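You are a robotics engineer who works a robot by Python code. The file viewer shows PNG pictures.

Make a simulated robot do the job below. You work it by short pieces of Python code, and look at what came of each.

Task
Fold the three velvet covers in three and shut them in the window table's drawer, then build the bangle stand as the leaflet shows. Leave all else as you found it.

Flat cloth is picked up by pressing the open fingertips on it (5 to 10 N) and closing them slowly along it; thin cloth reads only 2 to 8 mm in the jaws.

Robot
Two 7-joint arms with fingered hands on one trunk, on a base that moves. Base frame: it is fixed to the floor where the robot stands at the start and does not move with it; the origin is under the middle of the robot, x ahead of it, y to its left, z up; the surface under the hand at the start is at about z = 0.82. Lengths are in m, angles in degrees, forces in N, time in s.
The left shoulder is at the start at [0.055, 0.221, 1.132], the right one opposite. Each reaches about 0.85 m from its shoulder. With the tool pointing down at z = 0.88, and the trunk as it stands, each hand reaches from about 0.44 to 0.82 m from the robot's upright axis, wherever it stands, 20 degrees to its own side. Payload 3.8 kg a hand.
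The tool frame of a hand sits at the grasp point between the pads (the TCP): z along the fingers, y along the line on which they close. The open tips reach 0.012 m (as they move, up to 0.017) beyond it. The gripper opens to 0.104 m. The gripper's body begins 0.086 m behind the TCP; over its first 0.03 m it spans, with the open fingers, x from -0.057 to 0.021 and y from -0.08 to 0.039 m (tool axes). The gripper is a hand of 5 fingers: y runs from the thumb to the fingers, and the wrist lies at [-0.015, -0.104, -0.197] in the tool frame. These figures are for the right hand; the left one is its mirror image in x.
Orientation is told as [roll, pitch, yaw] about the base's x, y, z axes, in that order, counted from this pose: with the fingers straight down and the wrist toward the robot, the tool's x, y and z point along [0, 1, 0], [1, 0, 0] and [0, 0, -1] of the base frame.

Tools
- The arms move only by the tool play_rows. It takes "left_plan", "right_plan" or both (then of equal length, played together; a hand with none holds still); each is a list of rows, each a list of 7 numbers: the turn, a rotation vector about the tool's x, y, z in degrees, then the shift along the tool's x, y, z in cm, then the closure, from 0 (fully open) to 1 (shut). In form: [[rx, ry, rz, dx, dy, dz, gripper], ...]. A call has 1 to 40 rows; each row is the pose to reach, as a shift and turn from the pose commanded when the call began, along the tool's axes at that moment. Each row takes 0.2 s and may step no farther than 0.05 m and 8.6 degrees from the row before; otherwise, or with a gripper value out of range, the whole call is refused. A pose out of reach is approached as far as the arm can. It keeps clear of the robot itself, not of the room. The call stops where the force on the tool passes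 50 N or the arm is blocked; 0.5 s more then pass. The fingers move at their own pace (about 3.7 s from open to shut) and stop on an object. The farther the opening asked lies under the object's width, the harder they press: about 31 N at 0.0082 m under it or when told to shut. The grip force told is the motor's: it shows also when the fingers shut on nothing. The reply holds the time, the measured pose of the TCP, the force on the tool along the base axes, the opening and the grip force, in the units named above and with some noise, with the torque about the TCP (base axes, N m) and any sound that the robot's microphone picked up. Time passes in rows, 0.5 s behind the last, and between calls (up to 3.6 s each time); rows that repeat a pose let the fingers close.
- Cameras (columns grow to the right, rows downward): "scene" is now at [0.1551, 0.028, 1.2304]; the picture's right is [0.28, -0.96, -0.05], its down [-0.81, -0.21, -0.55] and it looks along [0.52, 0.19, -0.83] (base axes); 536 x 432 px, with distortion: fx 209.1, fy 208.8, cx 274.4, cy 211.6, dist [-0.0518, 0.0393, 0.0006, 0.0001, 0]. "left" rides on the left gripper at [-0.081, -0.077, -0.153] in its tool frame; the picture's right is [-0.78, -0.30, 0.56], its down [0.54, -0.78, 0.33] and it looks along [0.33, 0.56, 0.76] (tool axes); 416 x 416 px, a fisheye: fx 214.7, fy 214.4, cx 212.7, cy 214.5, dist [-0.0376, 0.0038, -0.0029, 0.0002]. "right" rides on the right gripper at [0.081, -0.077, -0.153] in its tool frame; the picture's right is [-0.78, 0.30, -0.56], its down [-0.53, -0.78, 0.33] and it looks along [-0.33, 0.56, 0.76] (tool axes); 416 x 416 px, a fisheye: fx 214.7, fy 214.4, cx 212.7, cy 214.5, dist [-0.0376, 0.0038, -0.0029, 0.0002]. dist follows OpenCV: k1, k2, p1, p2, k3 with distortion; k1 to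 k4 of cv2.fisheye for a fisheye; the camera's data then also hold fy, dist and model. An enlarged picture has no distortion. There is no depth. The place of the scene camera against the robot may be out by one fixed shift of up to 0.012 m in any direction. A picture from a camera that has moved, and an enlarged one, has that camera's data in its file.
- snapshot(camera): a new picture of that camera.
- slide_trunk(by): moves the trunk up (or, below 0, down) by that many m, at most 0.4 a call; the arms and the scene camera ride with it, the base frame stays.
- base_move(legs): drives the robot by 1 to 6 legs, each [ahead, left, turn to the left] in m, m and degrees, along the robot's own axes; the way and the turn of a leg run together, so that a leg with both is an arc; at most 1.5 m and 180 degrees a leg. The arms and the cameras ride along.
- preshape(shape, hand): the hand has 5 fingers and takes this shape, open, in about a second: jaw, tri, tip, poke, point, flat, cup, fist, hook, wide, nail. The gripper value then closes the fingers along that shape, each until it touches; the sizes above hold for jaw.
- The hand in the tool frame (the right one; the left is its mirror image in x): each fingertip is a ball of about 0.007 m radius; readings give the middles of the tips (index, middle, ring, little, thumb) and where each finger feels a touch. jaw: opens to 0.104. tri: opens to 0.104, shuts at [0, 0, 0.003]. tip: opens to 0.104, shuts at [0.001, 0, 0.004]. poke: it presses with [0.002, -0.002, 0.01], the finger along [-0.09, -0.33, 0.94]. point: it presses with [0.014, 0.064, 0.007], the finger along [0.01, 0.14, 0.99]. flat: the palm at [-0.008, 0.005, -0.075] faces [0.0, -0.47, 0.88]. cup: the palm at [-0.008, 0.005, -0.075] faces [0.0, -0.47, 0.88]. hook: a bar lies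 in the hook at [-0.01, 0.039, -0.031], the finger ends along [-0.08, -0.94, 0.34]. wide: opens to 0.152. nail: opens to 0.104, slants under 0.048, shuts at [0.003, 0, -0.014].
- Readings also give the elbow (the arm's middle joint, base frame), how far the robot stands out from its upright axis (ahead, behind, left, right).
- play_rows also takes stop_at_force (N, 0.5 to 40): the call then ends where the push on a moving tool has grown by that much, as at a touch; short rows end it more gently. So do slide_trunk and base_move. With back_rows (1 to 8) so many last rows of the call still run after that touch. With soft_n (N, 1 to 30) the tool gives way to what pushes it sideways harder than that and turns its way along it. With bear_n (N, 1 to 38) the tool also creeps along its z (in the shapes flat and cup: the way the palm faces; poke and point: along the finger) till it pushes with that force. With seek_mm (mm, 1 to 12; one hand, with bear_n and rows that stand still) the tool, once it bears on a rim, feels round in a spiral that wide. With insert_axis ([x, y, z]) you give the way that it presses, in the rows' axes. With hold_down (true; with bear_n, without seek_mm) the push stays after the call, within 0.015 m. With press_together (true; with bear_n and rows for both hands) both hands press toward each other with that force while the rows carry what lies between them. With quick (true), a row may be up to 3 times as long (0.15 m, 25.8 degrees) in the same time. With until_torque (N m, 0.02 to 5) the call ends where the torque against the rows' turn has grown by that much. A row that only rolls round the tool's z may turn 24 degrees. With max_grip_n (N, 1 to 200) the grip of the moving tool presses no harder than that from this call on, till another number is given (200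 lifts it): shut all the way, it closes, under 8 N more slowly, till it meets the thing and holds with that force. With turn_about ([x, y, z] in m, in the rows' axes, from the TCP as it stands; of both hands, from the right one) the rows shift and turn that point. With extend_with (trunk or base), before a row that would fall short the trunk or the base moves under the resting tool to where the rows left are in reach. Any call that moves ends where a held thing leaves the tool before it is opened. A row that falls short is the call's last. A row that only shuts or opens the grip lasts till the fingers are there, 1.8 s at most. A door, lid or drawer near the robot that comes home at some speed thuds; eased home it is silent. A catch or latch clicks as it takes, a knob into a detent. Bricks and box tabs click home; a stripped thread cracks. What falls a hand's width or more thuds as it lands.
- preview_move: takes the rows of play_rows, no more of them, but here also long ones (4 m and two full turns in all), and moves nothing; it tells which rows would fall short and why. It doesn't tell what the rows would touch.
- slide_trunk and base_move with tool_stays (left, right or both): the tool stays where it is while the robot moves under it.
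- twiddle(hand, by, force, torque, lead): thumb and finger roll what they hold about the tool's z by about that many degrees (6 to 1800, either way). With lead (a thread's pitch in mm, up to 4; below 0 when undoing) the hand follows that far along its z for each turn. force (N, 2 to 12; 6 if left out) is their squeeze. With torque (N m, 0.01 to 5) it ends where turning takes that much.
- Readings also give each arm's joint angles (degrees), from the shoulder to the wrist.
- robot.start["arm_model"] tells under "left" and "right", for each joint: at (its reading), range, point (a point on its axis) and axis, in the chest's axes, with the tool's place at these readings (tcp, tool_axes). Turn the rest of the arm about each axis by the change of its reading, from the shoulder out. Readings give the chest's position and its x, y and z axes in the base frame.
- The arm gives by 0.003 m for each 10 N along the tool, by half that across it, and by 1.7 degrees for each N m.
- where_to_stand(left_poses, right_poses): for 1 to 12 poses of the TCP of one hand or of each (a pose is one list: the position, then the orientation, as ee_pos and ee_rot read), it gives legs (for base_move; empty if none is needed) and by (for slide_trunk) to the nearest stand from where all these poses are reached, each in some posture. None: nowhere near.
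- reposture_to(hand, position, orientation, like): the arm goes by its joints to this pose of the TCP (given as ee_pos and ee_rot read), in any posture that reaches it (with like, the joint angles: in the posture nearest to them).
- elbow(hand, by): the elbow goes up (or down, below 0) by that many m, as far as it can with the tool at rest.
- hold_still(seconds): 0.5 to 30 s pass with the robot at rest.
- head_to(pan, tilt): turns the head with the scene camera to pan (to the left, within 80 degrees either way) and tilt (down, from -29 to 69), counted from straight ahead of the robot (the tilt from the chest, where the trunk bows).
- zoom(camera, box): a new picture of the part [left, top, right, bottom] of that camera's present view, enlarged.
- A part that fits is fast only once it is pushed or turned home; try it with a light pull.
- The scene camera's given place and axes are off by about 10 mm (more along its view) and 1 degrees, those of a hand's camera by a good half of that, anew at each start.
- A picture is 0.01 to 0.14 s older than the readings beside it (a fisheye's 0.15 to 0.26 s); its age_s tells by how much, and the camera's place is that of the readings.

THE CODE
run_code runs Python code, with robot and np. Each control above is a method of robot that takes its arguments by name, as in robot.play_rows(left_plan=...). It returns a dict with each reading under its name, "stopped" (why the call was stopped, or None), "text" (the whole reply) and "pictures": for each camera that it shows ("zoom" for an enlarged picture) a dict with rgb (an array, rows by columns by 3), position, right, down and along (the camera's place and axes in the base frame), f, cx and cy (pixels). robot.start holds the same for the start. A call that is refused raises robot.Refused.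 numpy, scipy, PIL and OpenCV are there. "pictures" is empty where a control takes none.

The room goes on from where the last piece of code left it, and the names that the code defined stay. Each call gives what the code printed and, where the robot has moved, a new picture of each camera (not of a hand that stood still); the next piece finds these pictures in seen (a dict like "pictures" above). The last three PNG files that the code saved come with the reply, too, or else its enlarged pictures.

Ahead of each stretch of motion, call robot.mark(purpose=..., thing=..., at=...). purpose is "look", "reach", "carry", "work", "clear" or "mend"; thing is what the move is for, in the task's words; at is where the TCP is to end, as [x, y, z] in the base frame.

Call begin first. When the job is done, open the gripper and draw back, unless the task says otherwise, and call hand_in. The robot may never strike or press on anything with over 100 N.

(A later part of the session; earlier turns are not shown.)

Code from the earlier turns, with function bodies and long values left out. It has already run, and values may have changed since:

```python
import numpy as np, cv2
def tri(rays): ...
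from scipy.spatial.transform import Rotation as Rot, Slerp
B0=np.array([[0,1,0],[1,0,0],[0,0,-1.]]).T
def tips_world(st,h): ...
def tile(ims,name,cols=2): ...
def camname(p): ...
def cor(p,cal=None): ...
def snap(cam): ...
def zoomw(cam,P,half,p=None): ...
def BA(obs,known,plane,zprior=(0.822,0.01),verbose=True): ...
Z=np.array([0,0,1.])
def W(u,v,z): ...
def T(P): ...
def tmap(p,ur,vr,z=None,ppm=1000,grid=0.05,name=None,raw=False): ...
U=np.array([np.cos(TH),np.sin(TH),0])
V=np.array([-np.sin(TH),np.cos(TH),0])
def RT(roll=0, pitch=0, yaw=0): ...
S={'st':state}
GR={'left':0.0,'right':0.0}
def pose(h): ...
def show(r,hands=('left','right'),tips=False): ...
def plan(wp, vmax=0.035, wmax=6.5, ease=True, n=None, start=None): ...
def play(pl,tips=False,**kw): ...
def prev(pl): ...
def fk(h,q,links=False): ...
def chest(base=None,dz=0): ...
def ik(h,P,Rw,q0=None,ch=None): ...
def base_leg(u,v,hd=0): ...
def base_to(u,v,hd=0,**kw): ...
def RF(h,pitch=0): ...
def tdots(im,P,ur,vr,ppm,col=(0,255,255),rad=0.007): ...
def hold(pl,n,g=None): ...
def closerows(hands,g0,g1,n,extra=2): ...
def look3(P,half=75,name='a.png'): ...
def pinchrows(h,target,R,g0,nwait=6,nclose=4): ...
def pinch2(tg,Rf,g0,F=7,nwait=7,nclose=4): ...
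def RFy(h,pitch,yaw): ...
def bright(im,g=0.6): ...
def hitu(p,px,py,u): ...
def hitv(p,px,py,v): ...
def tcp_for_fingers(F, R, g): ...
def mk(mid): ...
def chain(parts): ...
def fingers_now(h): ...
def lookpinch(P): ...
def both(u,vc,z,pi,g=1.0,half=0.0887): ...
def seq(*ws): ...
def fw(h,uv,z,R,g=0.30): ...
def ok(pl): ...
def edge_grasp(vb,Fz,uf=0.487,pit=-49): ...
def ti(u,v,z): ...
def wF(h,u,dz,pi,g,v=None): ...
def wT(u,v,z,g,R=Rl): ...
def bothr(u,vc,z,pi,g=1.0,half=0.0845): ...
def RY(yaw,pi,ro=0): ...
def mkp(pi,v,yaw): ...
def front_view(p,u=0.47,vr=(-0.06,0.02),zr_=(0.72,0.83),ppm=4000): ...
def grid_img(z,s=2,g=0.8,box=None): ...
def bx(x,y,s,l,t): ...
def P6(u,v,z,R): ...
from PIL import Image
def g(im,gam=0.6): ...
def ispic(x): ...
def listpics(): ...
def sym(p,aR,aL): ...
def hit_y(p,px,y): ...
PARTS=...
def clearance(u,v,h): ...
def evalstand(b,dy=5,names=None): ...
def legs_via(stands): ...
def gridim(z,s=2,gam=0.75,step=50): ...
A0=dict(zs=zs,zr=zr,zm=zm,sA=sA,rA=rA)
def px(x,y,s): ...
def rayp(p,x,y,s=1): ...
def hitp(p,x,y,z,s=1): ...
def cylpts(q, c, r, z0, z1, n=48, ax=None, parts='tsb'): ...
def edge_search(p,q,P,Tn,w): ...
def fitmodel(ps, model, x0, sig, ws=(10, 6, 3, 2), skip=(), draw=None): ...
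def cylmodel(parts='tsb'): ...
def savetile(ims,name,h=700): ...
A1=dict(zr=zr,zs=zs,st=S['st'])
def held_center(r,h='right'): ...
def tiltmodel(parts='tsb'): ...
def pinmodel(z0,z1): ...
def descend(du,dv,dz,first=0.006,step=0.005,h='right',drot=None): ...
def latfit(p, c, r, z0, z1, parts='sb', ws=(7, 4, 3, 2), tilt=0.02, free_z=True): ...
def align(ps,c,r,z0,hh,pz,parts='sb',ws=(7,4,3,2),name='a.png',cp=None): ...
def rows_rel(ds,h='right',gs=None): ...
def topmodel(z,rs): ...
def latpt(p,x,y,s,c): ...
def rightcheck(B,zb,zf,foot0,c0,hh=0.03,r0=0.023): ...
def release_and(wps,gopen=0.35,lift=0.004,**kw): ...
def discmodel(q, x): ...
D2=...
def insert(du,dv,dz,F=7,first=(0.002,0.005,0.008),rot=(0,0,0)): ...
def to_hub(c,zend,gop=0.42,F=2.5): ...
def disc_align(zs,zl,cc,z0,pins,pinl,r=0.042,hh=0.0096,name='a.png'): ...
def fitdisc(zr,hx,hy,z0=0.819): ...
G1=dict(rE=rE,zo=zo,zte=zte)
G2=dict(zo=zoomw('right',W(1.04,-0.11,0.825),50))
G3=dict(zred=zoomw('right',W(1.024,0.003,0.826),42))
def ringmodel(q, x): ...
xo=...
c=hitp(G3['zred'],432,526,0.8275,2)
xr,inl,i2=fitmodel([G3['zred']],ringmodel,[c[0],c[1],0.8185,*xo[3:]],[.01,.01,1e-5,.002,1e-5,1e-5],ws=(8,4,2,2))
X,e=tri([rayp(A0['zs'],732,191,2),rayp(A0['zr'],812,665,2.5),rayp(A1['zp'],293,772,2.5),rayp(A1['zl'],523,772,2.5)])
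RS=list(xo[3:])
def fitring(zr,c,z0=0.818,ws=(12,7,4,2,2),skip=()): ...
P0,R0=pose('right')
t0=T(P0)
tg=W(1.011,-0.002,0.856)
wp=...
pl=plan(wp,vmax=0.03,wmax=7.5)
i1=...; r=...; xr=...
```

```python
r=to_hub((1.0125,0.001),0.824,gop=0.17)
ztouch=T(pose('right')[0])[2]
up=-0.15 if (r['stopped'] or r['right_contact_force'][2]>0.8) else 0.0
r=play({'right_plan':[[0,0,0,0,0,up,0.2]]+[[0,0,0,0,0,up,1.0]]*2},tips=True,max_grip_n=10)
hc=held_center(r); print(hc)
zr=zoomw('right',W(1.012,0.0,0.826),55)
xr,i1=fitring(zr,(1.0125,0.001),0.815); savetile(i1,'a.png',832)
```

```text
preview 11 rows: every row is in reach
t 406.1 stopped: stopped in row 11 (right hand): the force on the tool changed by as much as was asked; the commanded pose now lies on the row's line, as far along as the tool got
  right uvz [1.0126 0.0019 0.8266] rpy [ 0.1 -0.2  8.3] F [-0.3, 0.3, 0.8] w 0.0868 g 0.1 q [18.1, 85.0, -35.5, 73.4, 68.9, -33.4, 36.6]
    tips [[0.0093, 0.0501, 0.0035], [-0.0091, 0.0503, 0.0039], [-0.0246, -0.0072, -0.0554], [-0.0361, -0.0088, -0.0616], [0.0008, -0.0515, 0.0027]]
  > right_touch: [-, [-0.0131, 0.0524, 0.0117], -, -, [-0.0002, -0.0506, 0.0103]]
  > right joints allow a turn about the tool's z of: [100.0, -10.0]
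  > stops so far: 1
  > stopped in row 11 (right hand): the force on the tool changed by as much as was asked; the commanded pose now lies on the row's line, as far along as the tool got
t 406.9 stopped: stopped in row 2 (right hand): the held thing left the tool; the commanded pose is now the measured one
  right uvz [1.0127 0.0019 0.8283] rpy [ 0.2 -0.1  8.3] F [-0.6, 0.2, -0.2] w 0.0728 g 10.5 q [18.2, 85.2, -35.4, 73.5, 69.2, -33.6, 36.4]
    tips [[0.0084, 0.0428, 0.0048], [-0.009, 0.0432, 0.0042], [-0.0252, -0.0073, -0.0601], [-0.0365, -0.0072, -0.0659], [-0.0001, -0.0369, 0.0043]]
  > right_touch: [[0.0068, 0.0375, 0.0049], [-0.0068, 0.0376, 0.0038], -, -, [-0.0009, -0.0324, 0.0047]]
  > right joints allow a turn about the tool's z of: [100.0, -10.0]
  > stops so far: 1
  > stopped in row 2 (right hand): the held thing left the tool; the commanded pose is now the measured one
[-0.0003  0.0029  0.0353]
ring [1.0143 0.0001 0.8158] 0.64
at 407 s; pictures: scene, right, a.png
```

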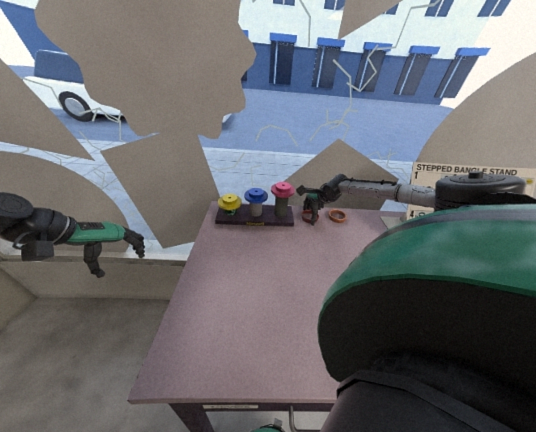

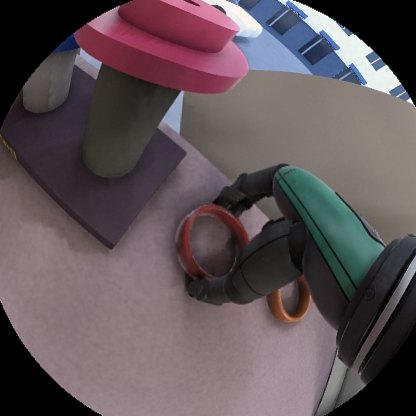

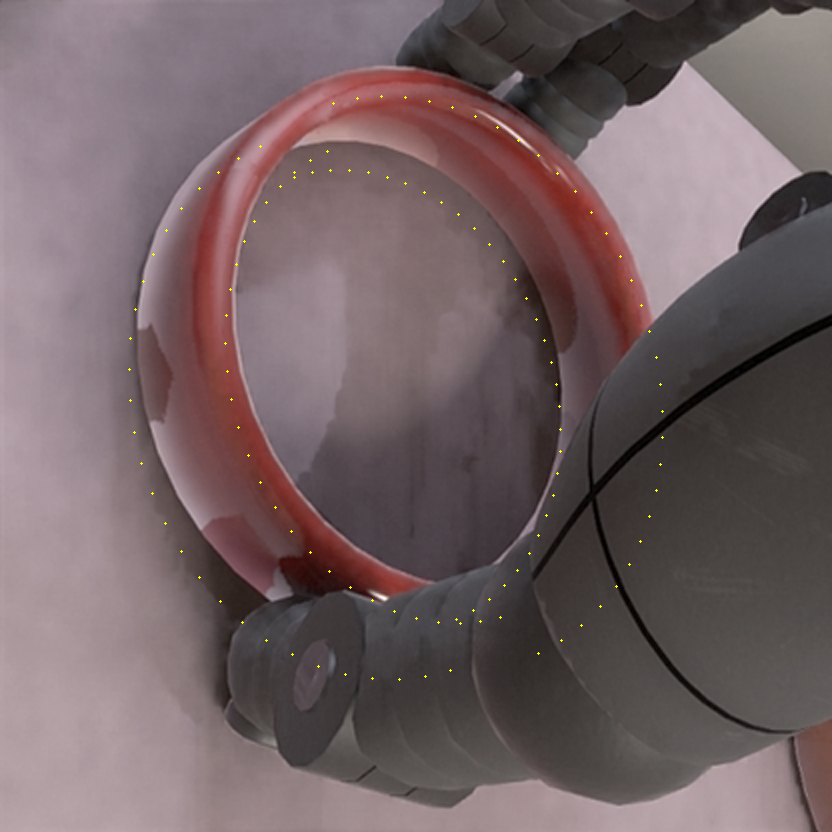

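```python
GR['right']=1.0
below=0.0133; R1=RT(0,0,30); zt_=0.9035+0.010+below
tg=W(1.0055,0.3125,zt_)-R1@np.array([-0.0003,0.0029,0]); t=T(tg)
pl=plan({'right':[(W(1.008,0.004,0.89),RT(0,0,9),1.0),(W(1.002,0.03,0.978),RT(0,0,12),1.0),(W(1.0,0.14,1.005),RT(0,0,19),1.0),(W(t[0],0.275,0.975),RT(0,0,28),1.0),(W(t[0],t[1],zt_+0.012),R1,1.0),(tg,R1,1.0)]},vmax=0.034,wmax=7)
if ok(pl):
    robot.mark(purpose='carry',thing='red ring round the yellow hub',at=W(t[0],t[1],0.89+below).tolist())
    r=play(pl,tips=True); print(held_center(r))
    c=W(1.0146,0.3108,0.91)
    zs=zoomw('scene',c,26); zl=zoomw('left',c,34); zr=zoomw('right',W(1.005,0.312,0.91),55)
    H1=dict(zr=zr,zs=zs,zl=zl,st=r)
    savetile([gridim(zs),gridim(zl)],'a.png',860); Image.fromarray(gridim(zr)).save('b.png')
```

```text
preview 16 rows: every row is in reach
t 410.5 stopped: None
  right uvz [1.0033 0.3121 0.9265] rpy [-0.1  0.2 29.8] F [-0.6, 0.2, -0.5] w 0.0661 g 9.7 q [57.6, 43.5, -30.9, 63.4, 41.5, -66.8, 16.9]
    tips [[0.0089, 0.04, 0.0042], [-0.0092, 0.0413, 0.004], [-0.0254, -0.0042, -0.0657], [-0.0374, -0.0062, -0.07], [0.0004, -0.0384, 0.0023]]
  > right_touch: [[0.008, 0.0361, 0.0047], [-0.0076, 0.0351, 0.0043], -, -, [-0.0008, -0.0326, 0.0039]]
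  > right joints allow a turn about the tool's z of: [70.0, -50.0]
  > stops so far: 1
[0.0024 0.0019 0.0347]
at 411 s; pictures: scene, right, a.png, b.png
```

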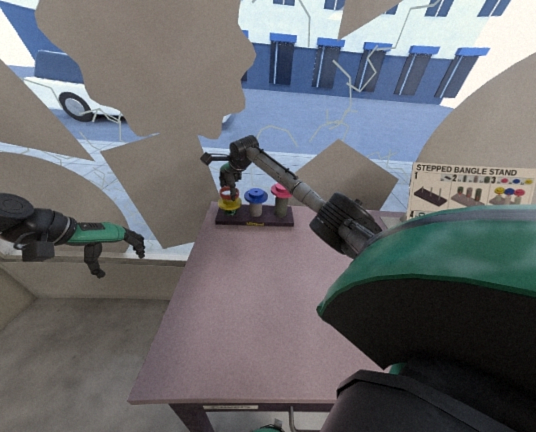

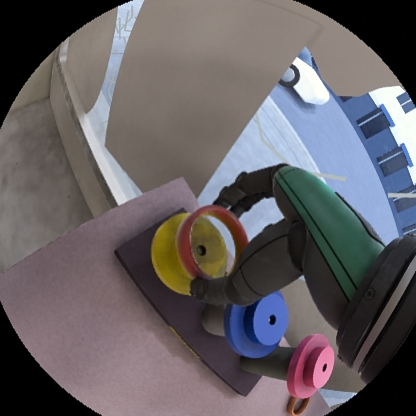

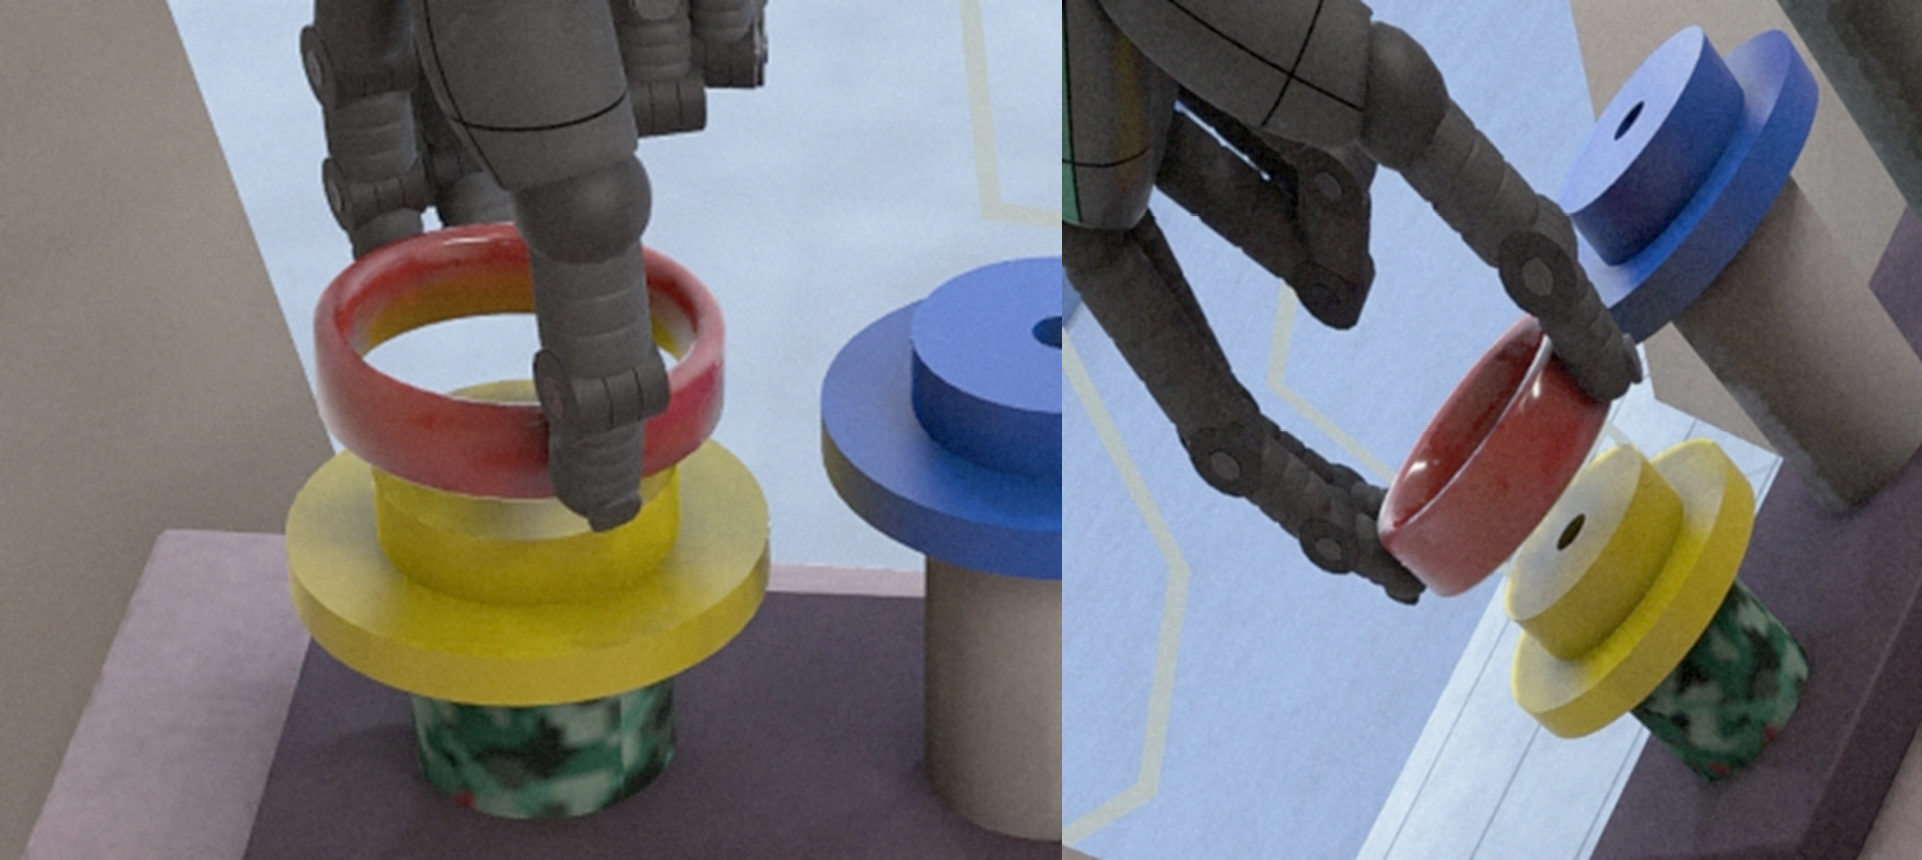

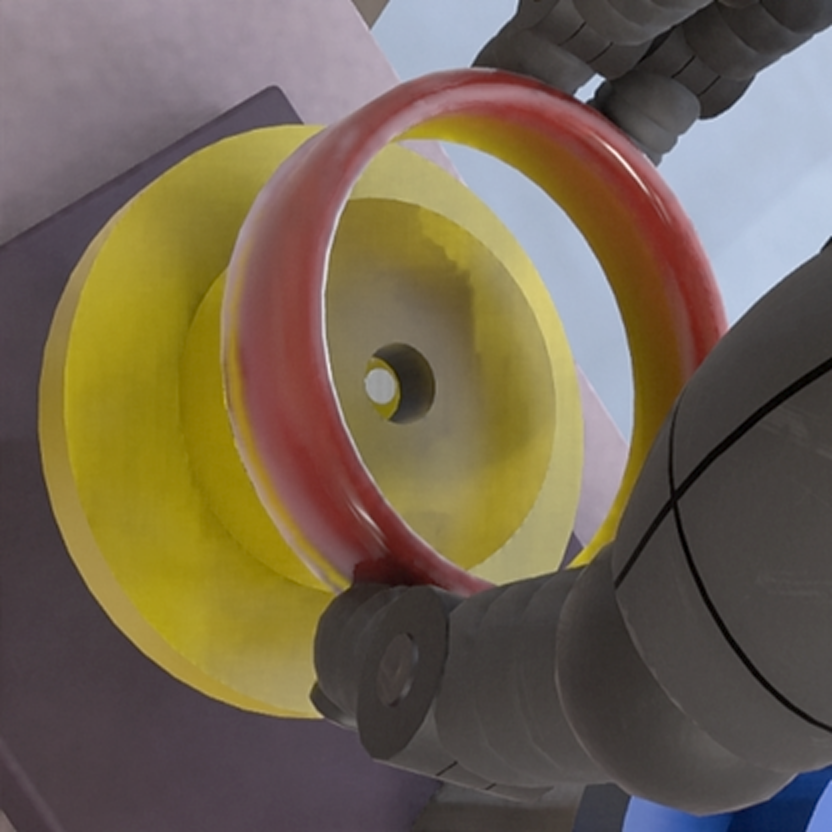

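```python
def ringmodel_t(q,x):
    # u,v,z(mid),tilt u,tilt v
    ax=Z+x[3]*U+x[4]*V; ax=ax/np.linalg.norm(ax); C=W(x[0],x[1],x[2]); cam=np.array(q['position']); d=cam-C; d-=ax*(d@ax); e1=d/np.linalg.norm(d); e2=np.cross(ax,e1)
    P=[];Tn=[];lab=[]; Rm,wl,hh=x[5],RS[1],RS[2]
    for a in np.linspace(-np.pi,np.pi,60,endpoint=False)+0.05:
        e=np.cos(a)*e1+np.sin(a)*e2; t=np.cross(ax,e); near=np.cos(a)>0.15
        for sg in (1,-1):
            top=(not near) if sg==1 else near
            c=C+Rm*e+ax*(hh/2-wl)*(1 if top else -1); n=np.cross(t,cam-c); n/=np.linalg.norm(n)
            if n@e<0: n=-n
            P.append(c+sg*wl*n); Tn.append(t); lab.append('o' if sg==1 else 'i')
    return np.array(P),np.array(Tn),np.array(lab)
def ring_over(zr,zs,hole,zdisc,cs):
    P0,R0=pose('right'); c=T(P0+R0@np.array([0.0,0.0025,0.0043]))
    xr,inl,i1=fitmodel([zr],ringmodel_t,[c[0],c[1],c[2],0,0,0.032],[.004,.004,.002,.08,.08,1e-5],ws=(14,9,5,3,2)); print('ring',np.round(xr,4),inl)
    xd,i2=fitdisc(zr,*hole,zdisc); print('disc-ring mm',np.round((xd[:2]-xr[:2])*1000,1),'tilt deg',np.round(np.degrees(xr[3:5]),1))
    savetile(i1+i2,'a.png',832); return xr,xd
xr,xd=ring_over(zr,zs,(400,383),0.880,None)
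```

```text
ring [ 1.0082  0.3123  0.9237  0.022  -0.0494  0.032 ] 0.78
disc [1.0073 0.3132 0.8788] 0.91
disc-ring mm [-0.9  0.9] tilt deg [ 1.3 -2.8]
at 411 s; pictures: a.png
```

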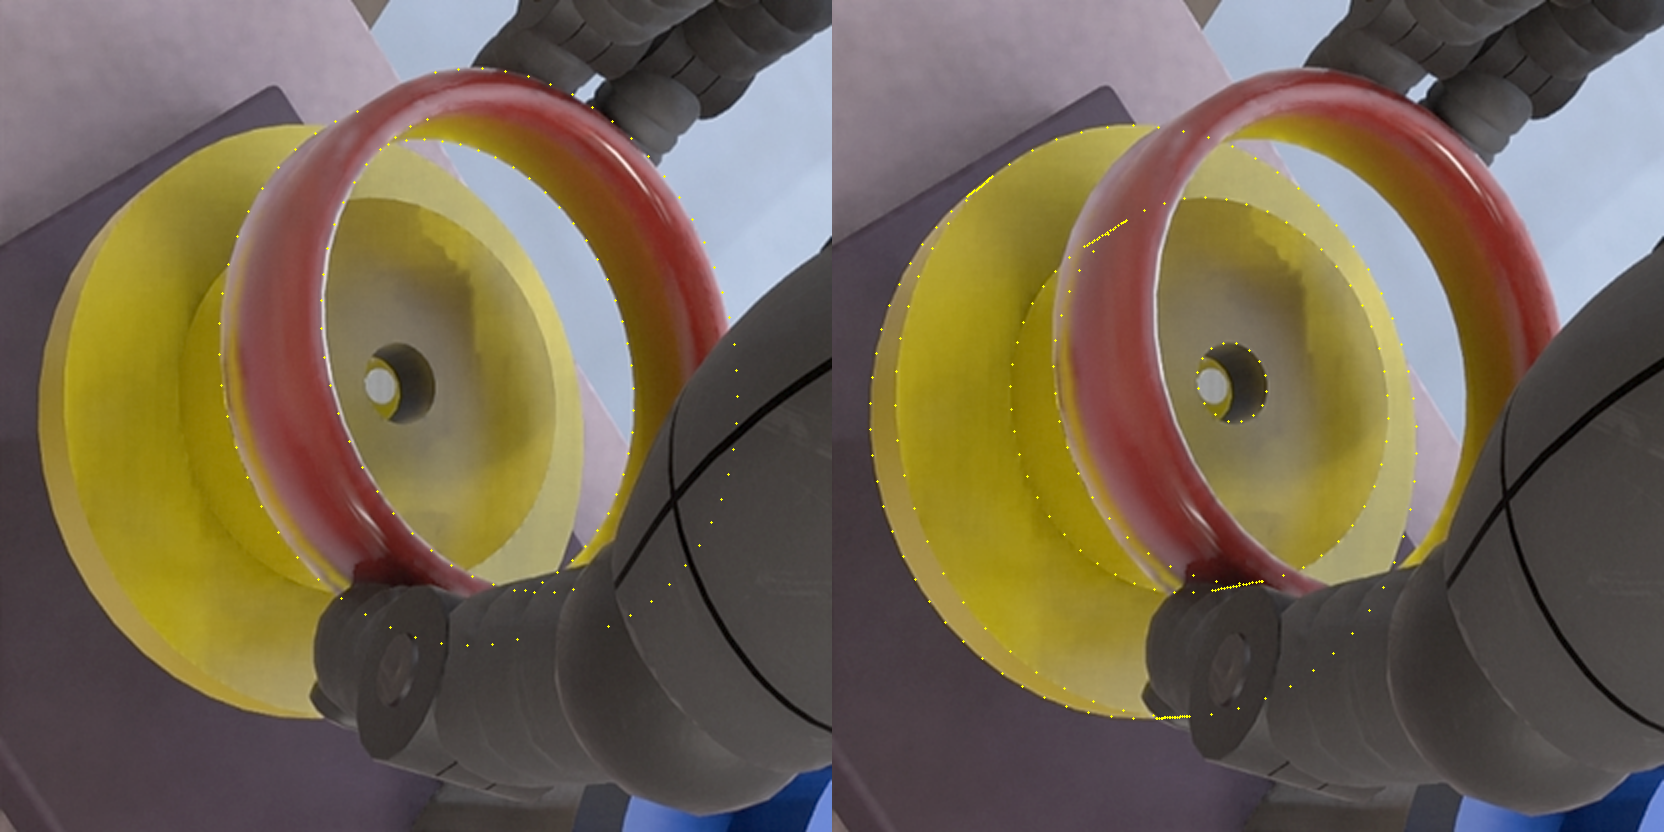

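```python
r=insert(-0.0007,0.0006,0.028,F=3.5)
c=W(1.0146,0.3108,0.895)
zs=zoomw('scene',c,28); zl=zoomw('left',c,34)
savetile([gridim(zs),gridim(zl)],'a.png')
```

```text
preview 7 rows: every row is in reach
t 412.8 stopped: stopped in row 7 (right hand): the force on the tool changed by as much as was asked; the commanded pose now lies on the row's line, as far along as the tool got
  right uvz [1.0029 0.3125 0.901 ] rpy [-0.   0.1 29.8] F [-0.4, 0.4, 1.2] w 0.0661 g 10.4 q [55.5, 42.7, -31.0, 62.1, 40.8, -63.6, 17.1]
    tips [[0.0089, 0.04, 0.0042], [-0.0092, 0.0413, 0.004], [-0.0254, -0.0042, -0.0657], [-0.0374, -0.0062, -0.07], [0.0004, -0.0384, 0.0023]]
  > right_touch: [[0.0073, 0.0348, 0.0036], [-0.0083, 0.0359, 0.0042], -, -, [-0.0011, -0.0325, 0.0041]]
  > right joints allow a turn about the tool's z of: [70.0, -50.0]
  > stops so far: 1
  > stopped in row 7 (right hand): the force on the tool changed by as much as was asked; the commanded pose now lies on the row's line, as far along as the tool got
at 413 s; pictures: scene, right, a.png
```

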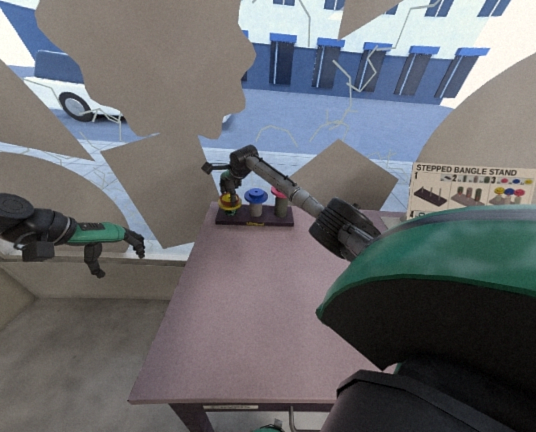

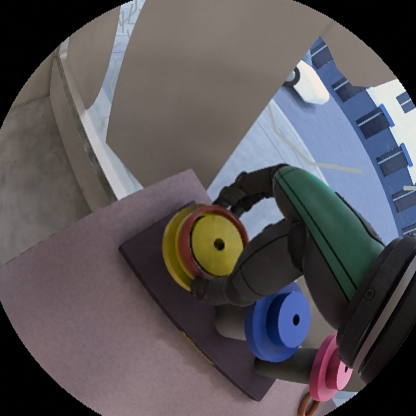

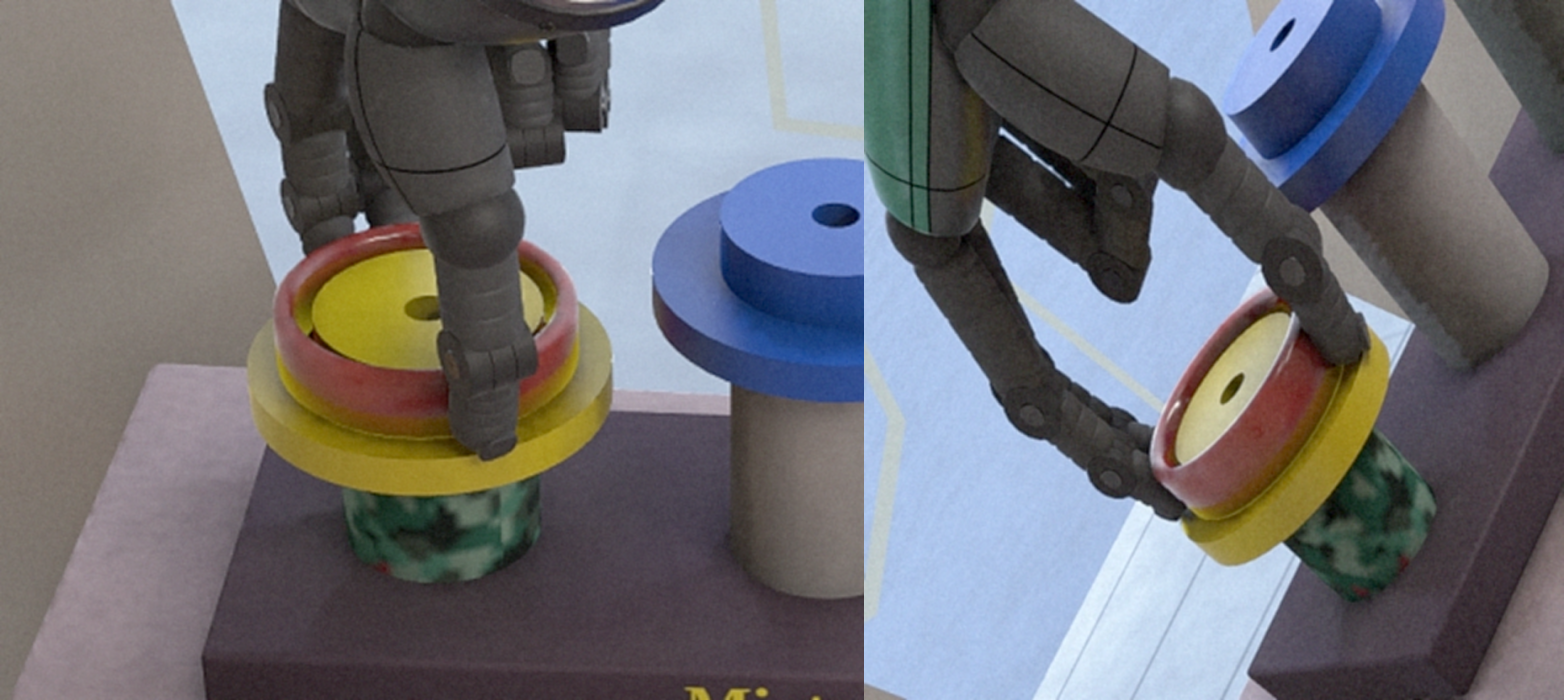

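```python
P0,R0=pose('right'); t0=T(P0)
robot.mark(purpose='clear',thing='red ring on the yellow disc',at=W(t0[0],t0[1],0.935).tolist())
r=play({'right_plan':[[0,0,0,0,0,-0.1,1.0],[0,0,0,0,0,-0.1,0.16]]})
tg=W(1.031,-0.115,0.855)
wp={'right':[(W(t0[0],t0[1],0.935),R0,0.15),(W(1.0,0.265,0.975),RT(0,0,27),0.15),(W(1.005,0.12,1.0),RT(0,0,15),0.15),(W(1.02,-0.04,0.965),RT(0,0,1),0.14),(W(1.031,-0.112,0.885),RT(0,0,-6),0.14),(tg,RT(0,0,-6),0.14)]}
pl=plan(wp,vmax=0.04,wmax=7.5)
if r['right_grip_width']>0.078 and ok(pl):
    robot.mark(purpose='reach',thing='orange ring',at=W(1.031,-0.115,0.829).tolist())
    r=play(pl,tips=True)
    zr=zoomw('right',W(1.031,-0.115,0.826),55)
    xr,i1=fitring(zr,(1.032,-0.114),0.815,ws=(20,12,7,4,2,2)); savetile(i1,'a.png',832)
```

```text
t 414.5 stopped: None
  right uvz [1.002  0.3127 0.9015] rpy [-0.   0.2 29.8] F [-0.1, 0.1, -0.1] w 0.0886 g 0.0 q [55.5, 42.7, -31.0, 62.3, 40.8, -63.9, 17.2]
  > right joints allow a turn about the tool's z of: [70.0, -50.0]
  > stops so far: 1
preview 16 rows: every row is in reach
t 418.2 stopped: None
  right uvz [ 1.0329 -0.1155  0.8553] rpy [ 0.3 -0.1 -5.7] F [-0.3, 0.0, -0.5] w 0.0903 g 0.1 q [16.6, 92.4, -41.4, 63.4, 85.3, -30.4, 33.9]
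    tips [[0.01, 0.0522, 0.0042], [-0.0089, 0.0502, 0.0035], [-0.0247, -0.0067, -0.0566], [-0.0373, -0.0077, -0.0622], [-0.0001, -0.0522, 0.0032]]
  > right joints allow a turn about the tool's z of: [80.0, 0.0]
  > stops so far: 1
ring [ 1.0321 -0.1143  0.8132] 0.91
at 418 s; pictures: scene, right, a.png
```

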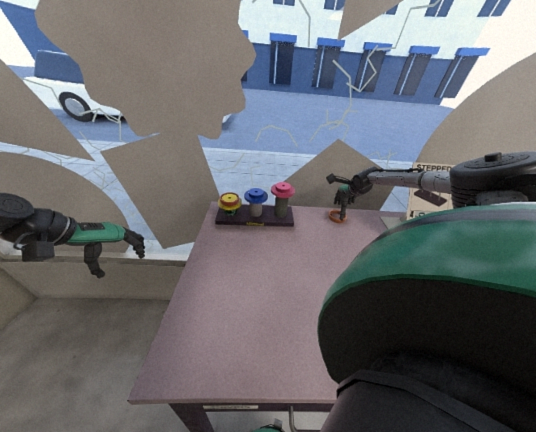

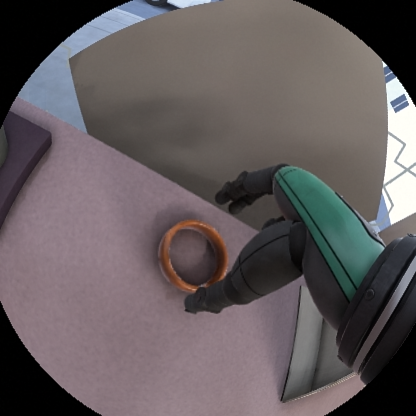

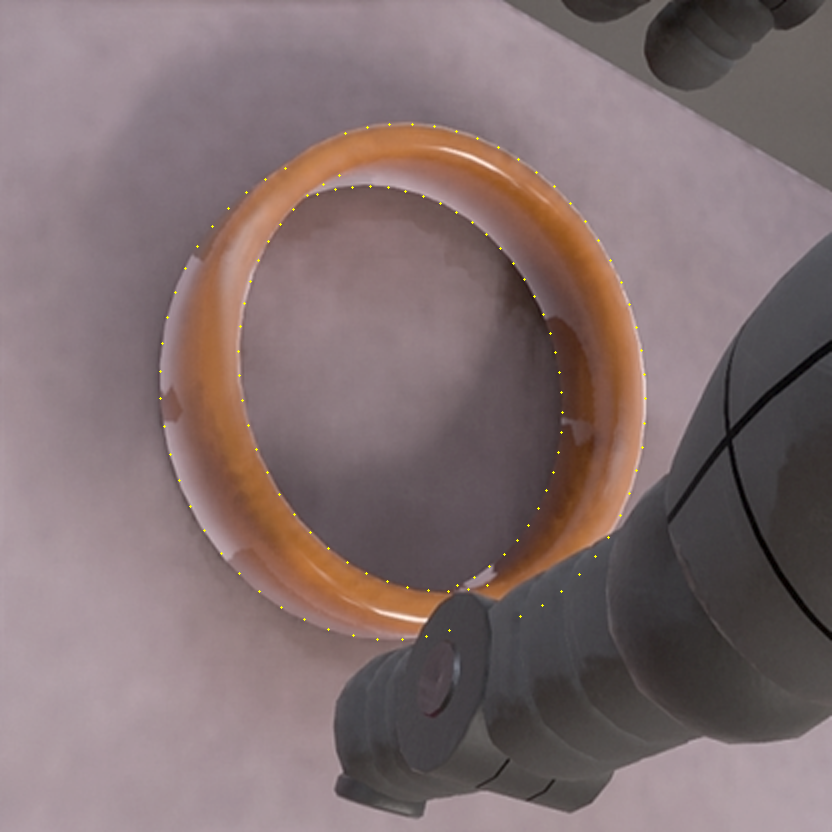

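```python
r=to_hub((1.0313,-0.1135),0.8283,gop=0.17)
up=-0.15 if r['stopped'] else 0.0
r=play({'right_plan':[[0,0,0,0,0,up,1.0]]*4},tips=True,max_grip_n=10)
hc=held_center(r); print(hc)
if r['right_grasp_force']>7 and hc is not None and np.ndim(hc)==1 and abs(hc[2]-0.035)<0.002:
    below=0.0133; R1=RT(0,0,22); zt_=0.9335+0.010+below
    tg=W(1.0109,0.2183,zt_)-R1@np.array([0.0,hc[1],0]); t=T(tg)
    pl=plan({'right':[(W(1.028,-0.105,0.875),RT(0,0,-5),1.0),(W(1.015,0.0,0.978),RT(0,0,5),1.0),(W(1.01,0.13,1.003),RT(0,0,16),1.0),(W(t[0],t[1]-0.008,zt_+0.026),R1,1.0),(W(t[0],t[1],zt_+0.009),R1,1.0),(tg,R1,1.0)]},vmax=0.034,wmax=7)
    if ok(pl):
        robot.mark(purpose='carry',thing='orange ring round the blue hub',at=W(t[0],t[1],0.92+below).tolist())
        r=play(pl,tips=True); print(held_center(r))
        c=W(1.0188,0.2153,0.94)
        zs=zoomw('scene',c,26); zl=zoomw('left',c,30); zr=zoomw('right',W(1.011,0.218,0.94),55)
        H2=dict(zr=zr,zs=zs,zl=zl,st=r)
        savetile([gridim(zs),gridim(zl)],'c.png',700); Image.fromarray(gridim(zr)).save('b.png')
```

```text
preview 10 rows: every row is in reach
t 420.6 stopped: None
  right uvz [ 1.0318 -0.1126  0.8283] rpy [ 0.3 -0.1 -5.7] F [-0.2, 0.2, -0.1] w 0.0882 g 0.1 q [16.6, 88.4, -41.1, 61.2, 81.7, -29.3, 34.9]
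    tips [[0.009, 0.0496, 0.0039], [-0.0083, 0.0496, 0.0048], [-0.0247, -0.0067, -0.0566], [-0.0373, -0.0077, -0.0622], [-0.0007, -0.0514, 0.0034]]
  > right joints allow a turn about the tool's z of: [70.0, 0.0]
  > stops so far: 1
t 423.2 stopped: None
  right uvz [ 1.0318 -0.1128  0.8284] rpy [ 0.2 -0.1 -5.7] F [-0.2, 0.2, -0.2] w 0.0619 g 10.2 q [16.6, 88.5, -41.1, 61.2, 81.6, -29.3, 34.9]
    tips [[0.0089, 0.0356, 0.0045], [-0.0079, 0.0359, 0.0048], [-0.0253, -0.0076, -0.0639], [-0.0374, -0.0053, -0.0691], [0.0007, -0.0423, 0.0027]]
  > left_mean force: [0.02, -0.25, -0.05]
  > right_mean force: [-0.23, 0.16, -0.07]
  > right_touch: [[0.0073, 0.0319, 0.0037], [-0.0085, 0.0308, 0.0044], -, -, [0.0005, -0.0374, 0.0033]]
  > right joints allow a turn about the tool's z of: [70.0, 0.0]
  > stops so far: 1
[ 0.0018 -0.0025  0.0349]
preview 15 rows: every row is in reach
t 426.6 stopped: None
  right uvz [1.0136 0.2194 0.9555] rpy [-0.4 -0.1 21.6] F [-0.4, 0.3, -0.6] w 0.0619 g 9.8 q [49.2, 55.3, -23.6, 73.9, 44.2, -71.0, 22.3]
    tips [[0.0089, 0.0356, 0.0045], [-0.0079, 0.0359, 0.0048], [-0.0253, -0.0045, -0.0646], [-0.0367, -0.0066, -0.0699], [0.0007, -0.0423, 0.0027]]
  > right_touch: [[0.0071, 0.0322, 0.0048], [-0.0074, 0.0312, 0.0035], -, -, [0.0001, -0.0378, 0.0023]]
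  > right joints allow a turn about the tool's z of: [90.0, -60.0]
  > stops so far: 1
[ 0.0022 -0.0027  0.0352]
at 427 s; pictures: scene, right, c.png, b.png
```

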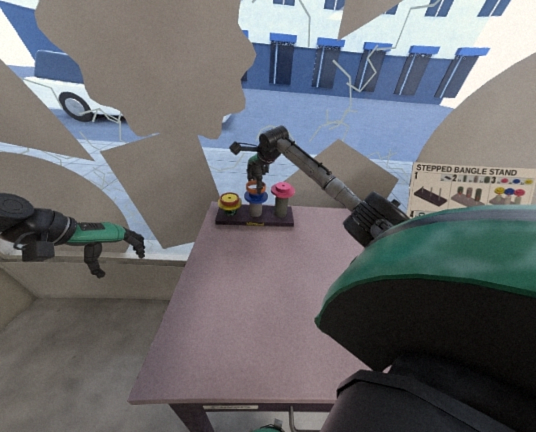

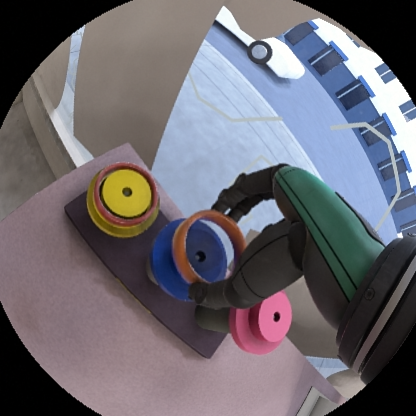

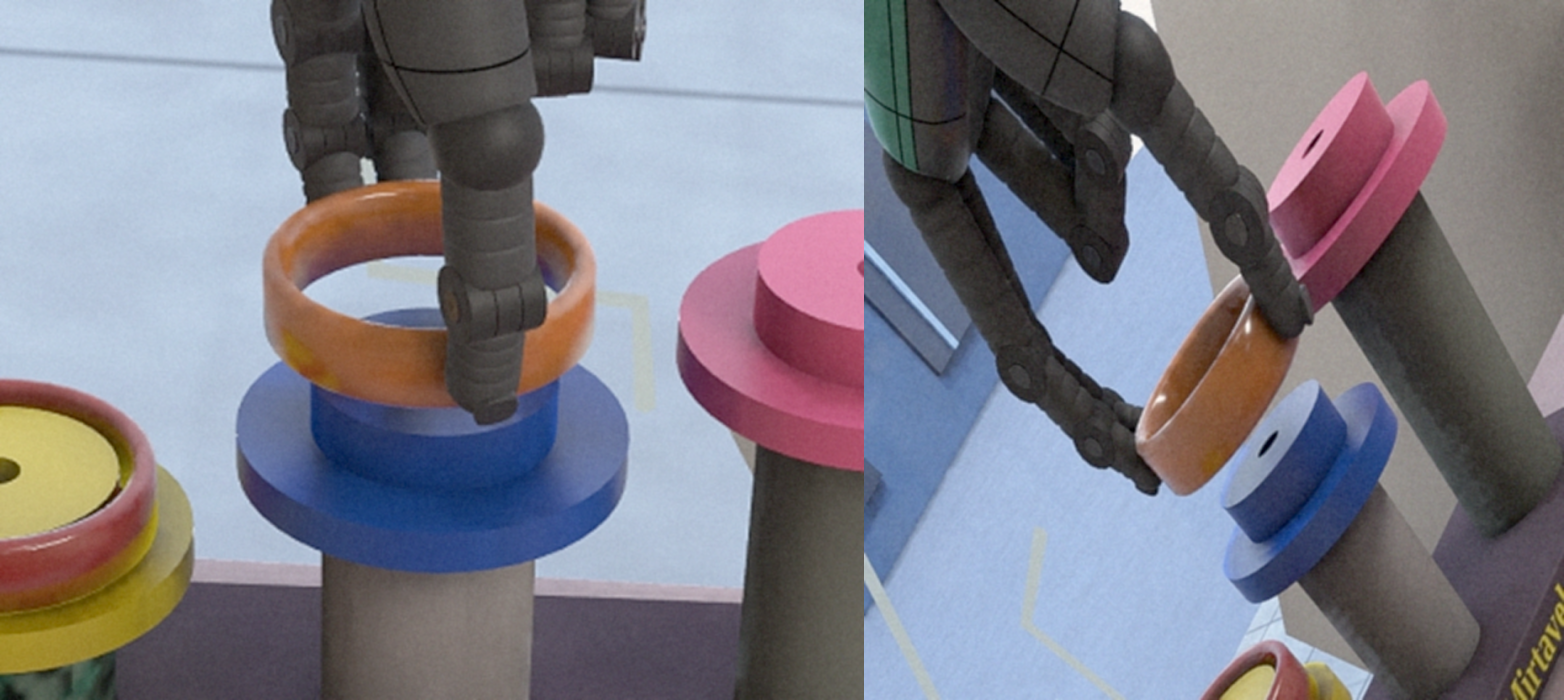

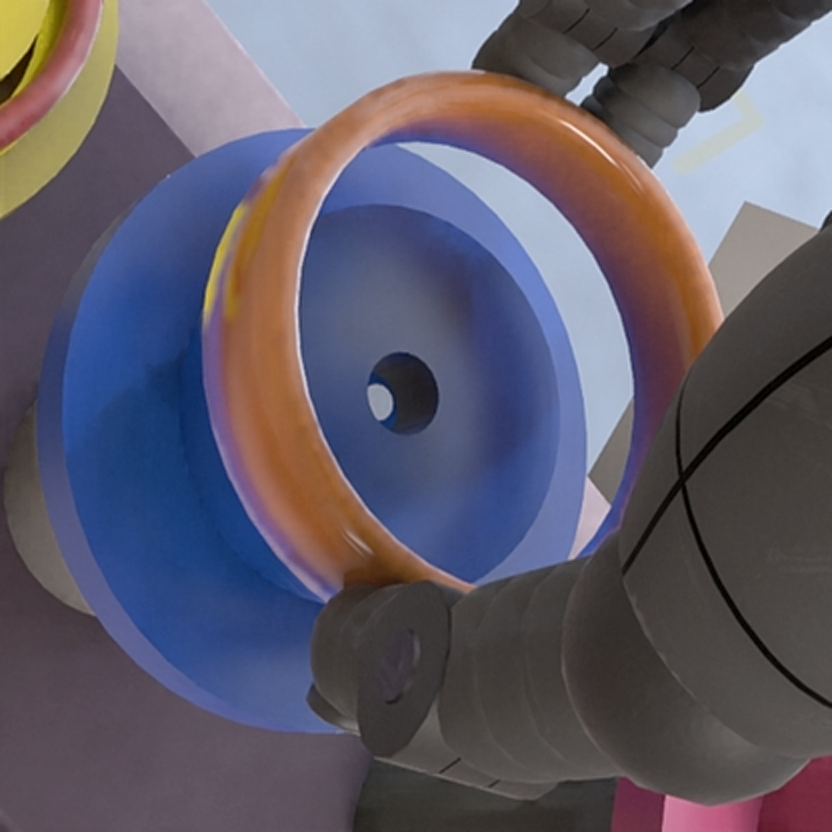

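```python
def ring_over(zr,hole,zdisc,y0):
    P0,R0=pose('right'); c=T(P0+R0@np.array([0.0005,y0+0.002,0.0035]))
    xr,inl,i1=fitmodel([zr],ringmodel_t,[c[0],c[1],c[2],0,0,0.032],[.004,.004,.002,.08,.08,1e-5],ws=(14,9,5,3,2)); print('ring',np.round(xr,4),inl)
    xd,i2=fitdisc(zr,*hole,zdisc); print('disc-ring mm',np.round((xd[:2]-xr[:2])*1000,1),'tilt deg',np.round(np.degrees(xr[3:5]),1))
    savetile(i1+i2,'b.png',700); return xr,xd,inl
xr,xd,inl=ring_over(zr,(404,393),0.909,-0.0026)
o=xd[:2]-xr[:2]
if inl>0.65 and np.linalg.norm(o)<0.004:
    r=insert(o[0]*0.8,o[1]*0.8,0.028,F=3.5)
    c=W(1.0188,0.2153,0.925)
    zs=zoomw('scene',c,28); zl=zoomw('left',c,32)
    savetile([gridim(zs),gridim(zl)],'a.png')
```

```text
ring [1.0139 0.2182 0.9515 0.0043 0.006  0.032 ] 0.89
disc [1.0126 0.2171 0.9084] 0.92
disc-ring mm [-1.3 -1.1] tilt deg [0.2 0.3]
preview 7 rows: every row is in reach
t 428.8 stopped: stopped in row 7 (right hand): the force on the tool changed by as much as was asked; the commanded pose now lies on the row's line, as far along as the tool got
  right uvz [1.0126 0.2183 0.9322] rpy [-0.3 -0.2 21.6] F [0.0, 0.1, -0.1] w 0.0619 g 10.1 q [46.4, 55.0, -23.4, 73.6, 43.8, -68.2, 22.9]
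    tips [[0.0089, 0.0356, 0.0045], [-0.0079, 0.0359, 0.0048], [-0.0253, -0.0045, -0.0646], [-0.0367, -0.0066, -0.0699], [0.0007, -0.0423, 0.0027]]
  > right_touch: [[0.0073, 0.0316, 0.0038], [-0.0081, 0.0306, 0.0037], -, -, [0.0005, -0.037, 0.0023]]
  > right joints allow a turn about the tool's z of: [90.0, -60.0]
  > stops so far: 1
  > stopped in row 7 (right hand): the force on the tool changed by as much as was asked; the commanded pose now lies on the row's line, as far along as the tool got
at 429 s; pictures: scene, right, b.png, a.png
```

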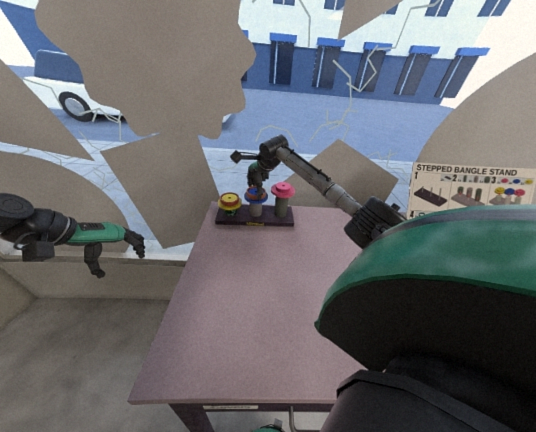

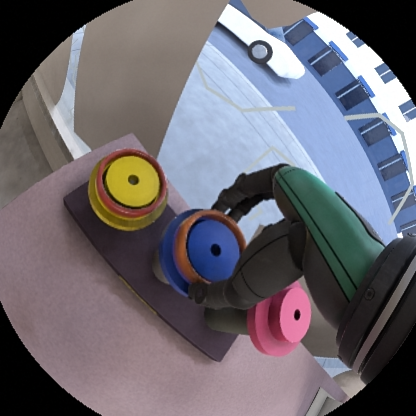

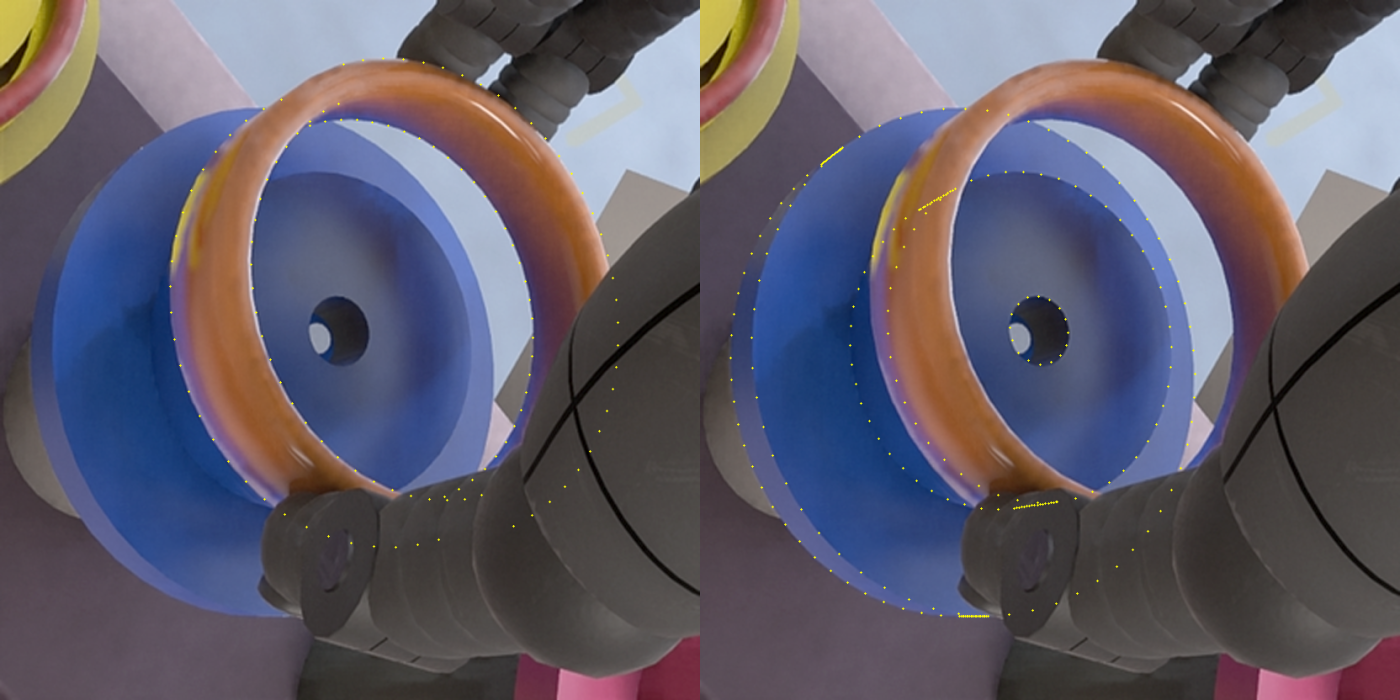

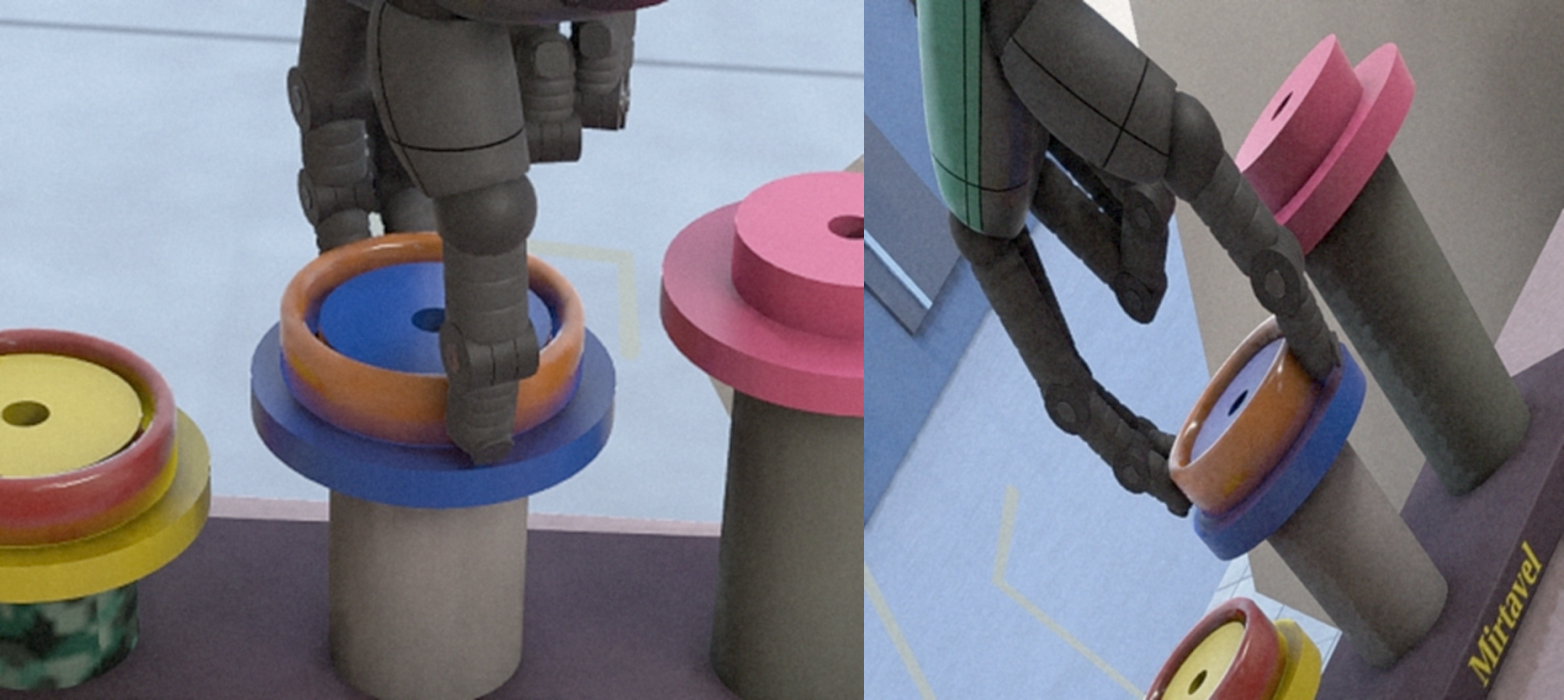

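```python
c=hitp(G1['zte'],215,400,0.825,2); print('teal rough',c)
xt,inl,i1=fitmodel([G1['zte']],ringmodel,[c[0],c[1],0.8162,*RS],[.03,.03,.003,1e-5,1e-5,1e-5],ws=(10,6,4,2),skip=('i',)); print(np.round(xt[:3],4),inl)
savetile(i1,'a.png',600)
PARTS['teal']=(0.727,-0.727,0.829); PARTS['p3']=(1.014,0.121,0.99); PARTS['p3lo']=(1.014,0.121,0.96); PARTS['yellow']=(0.795,-0.528,0.839)
evalstand((0.231,0.168,44.1),dy=-4,names=['yellow'])
evalstand((0.188,-0.03,46),dy=0,names=['teal','p3','p3lo'])
legs,path=legs_via([(0.188,0.135,44.5),(0.188,-0.03,46)])
C=np.array([clearance(*b) for b in path]); print(np.round(legs,3)); print(C.min(0))
print(S['st']['robot x, y, heading'],T([*S['st']['robot x, y, heading'][:2],0]))
def ee(P,Rm):
    e=Rot.from_matrix(Rm@B0.T).as_euler('xyz',degrees=True); return [*map(float,P),*map(float,e)]
print(robot.where_to_stand(right_poses=[ee(W(*PARTS['teal']),RT(0,0,-58)),ee(W(*PARTS['p3']),RT(0,0,24))])['text'])
```

```text
teal rough [ 0.7269 -0.7009  0.825 ]
[ 0.7151 -0.7373  0.8019] 0.83
stand (0.231, 0.168, 44.1) clear [0.048 0.023 0.055] shoulder [0.4081 0.0339 1.1898]
   yellow d 0.682 be -55 err 12.1 4.2 [-37  72  34   4  95 -43   7] elbow [ 0.58 -0.19  1.12]
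stand (0.188, -0.03, 46) clear [0.028 0.067 0.225] shoulder [ 0.3694 -0.1581  1.1898]
   teal d 0.672 be -58 err 0.0 0.0 [-45  43  83  48  41 -52  22] elbow [ 0.43 -0.42  1.06]
   p3 d 0.702 be 23 err 0.0 0.0 [ 74  38 -31  43  36 -69  13] elbow [ 0.65 -0.11  1.12]
   p3lo d 0.702 be 23 err 0.0 0.0 [ 71  38 -31  43  36 -65  14] elbow [ 0.65 -0.11  1.11]
[[-0.054  0.007  0.4  ]
 [-0.117 -0.116  1.5  ]]
[0.028 0.025 0.057]
[0.2043, 0.2001, 52.5] [0.2313 0.1681 0.    ]
legs: [[-0.225, -0.225, 0.0], [0.0, 0.0, 15.0]]
by: -0.1
at 429 s; pictures: scene, a.png
```

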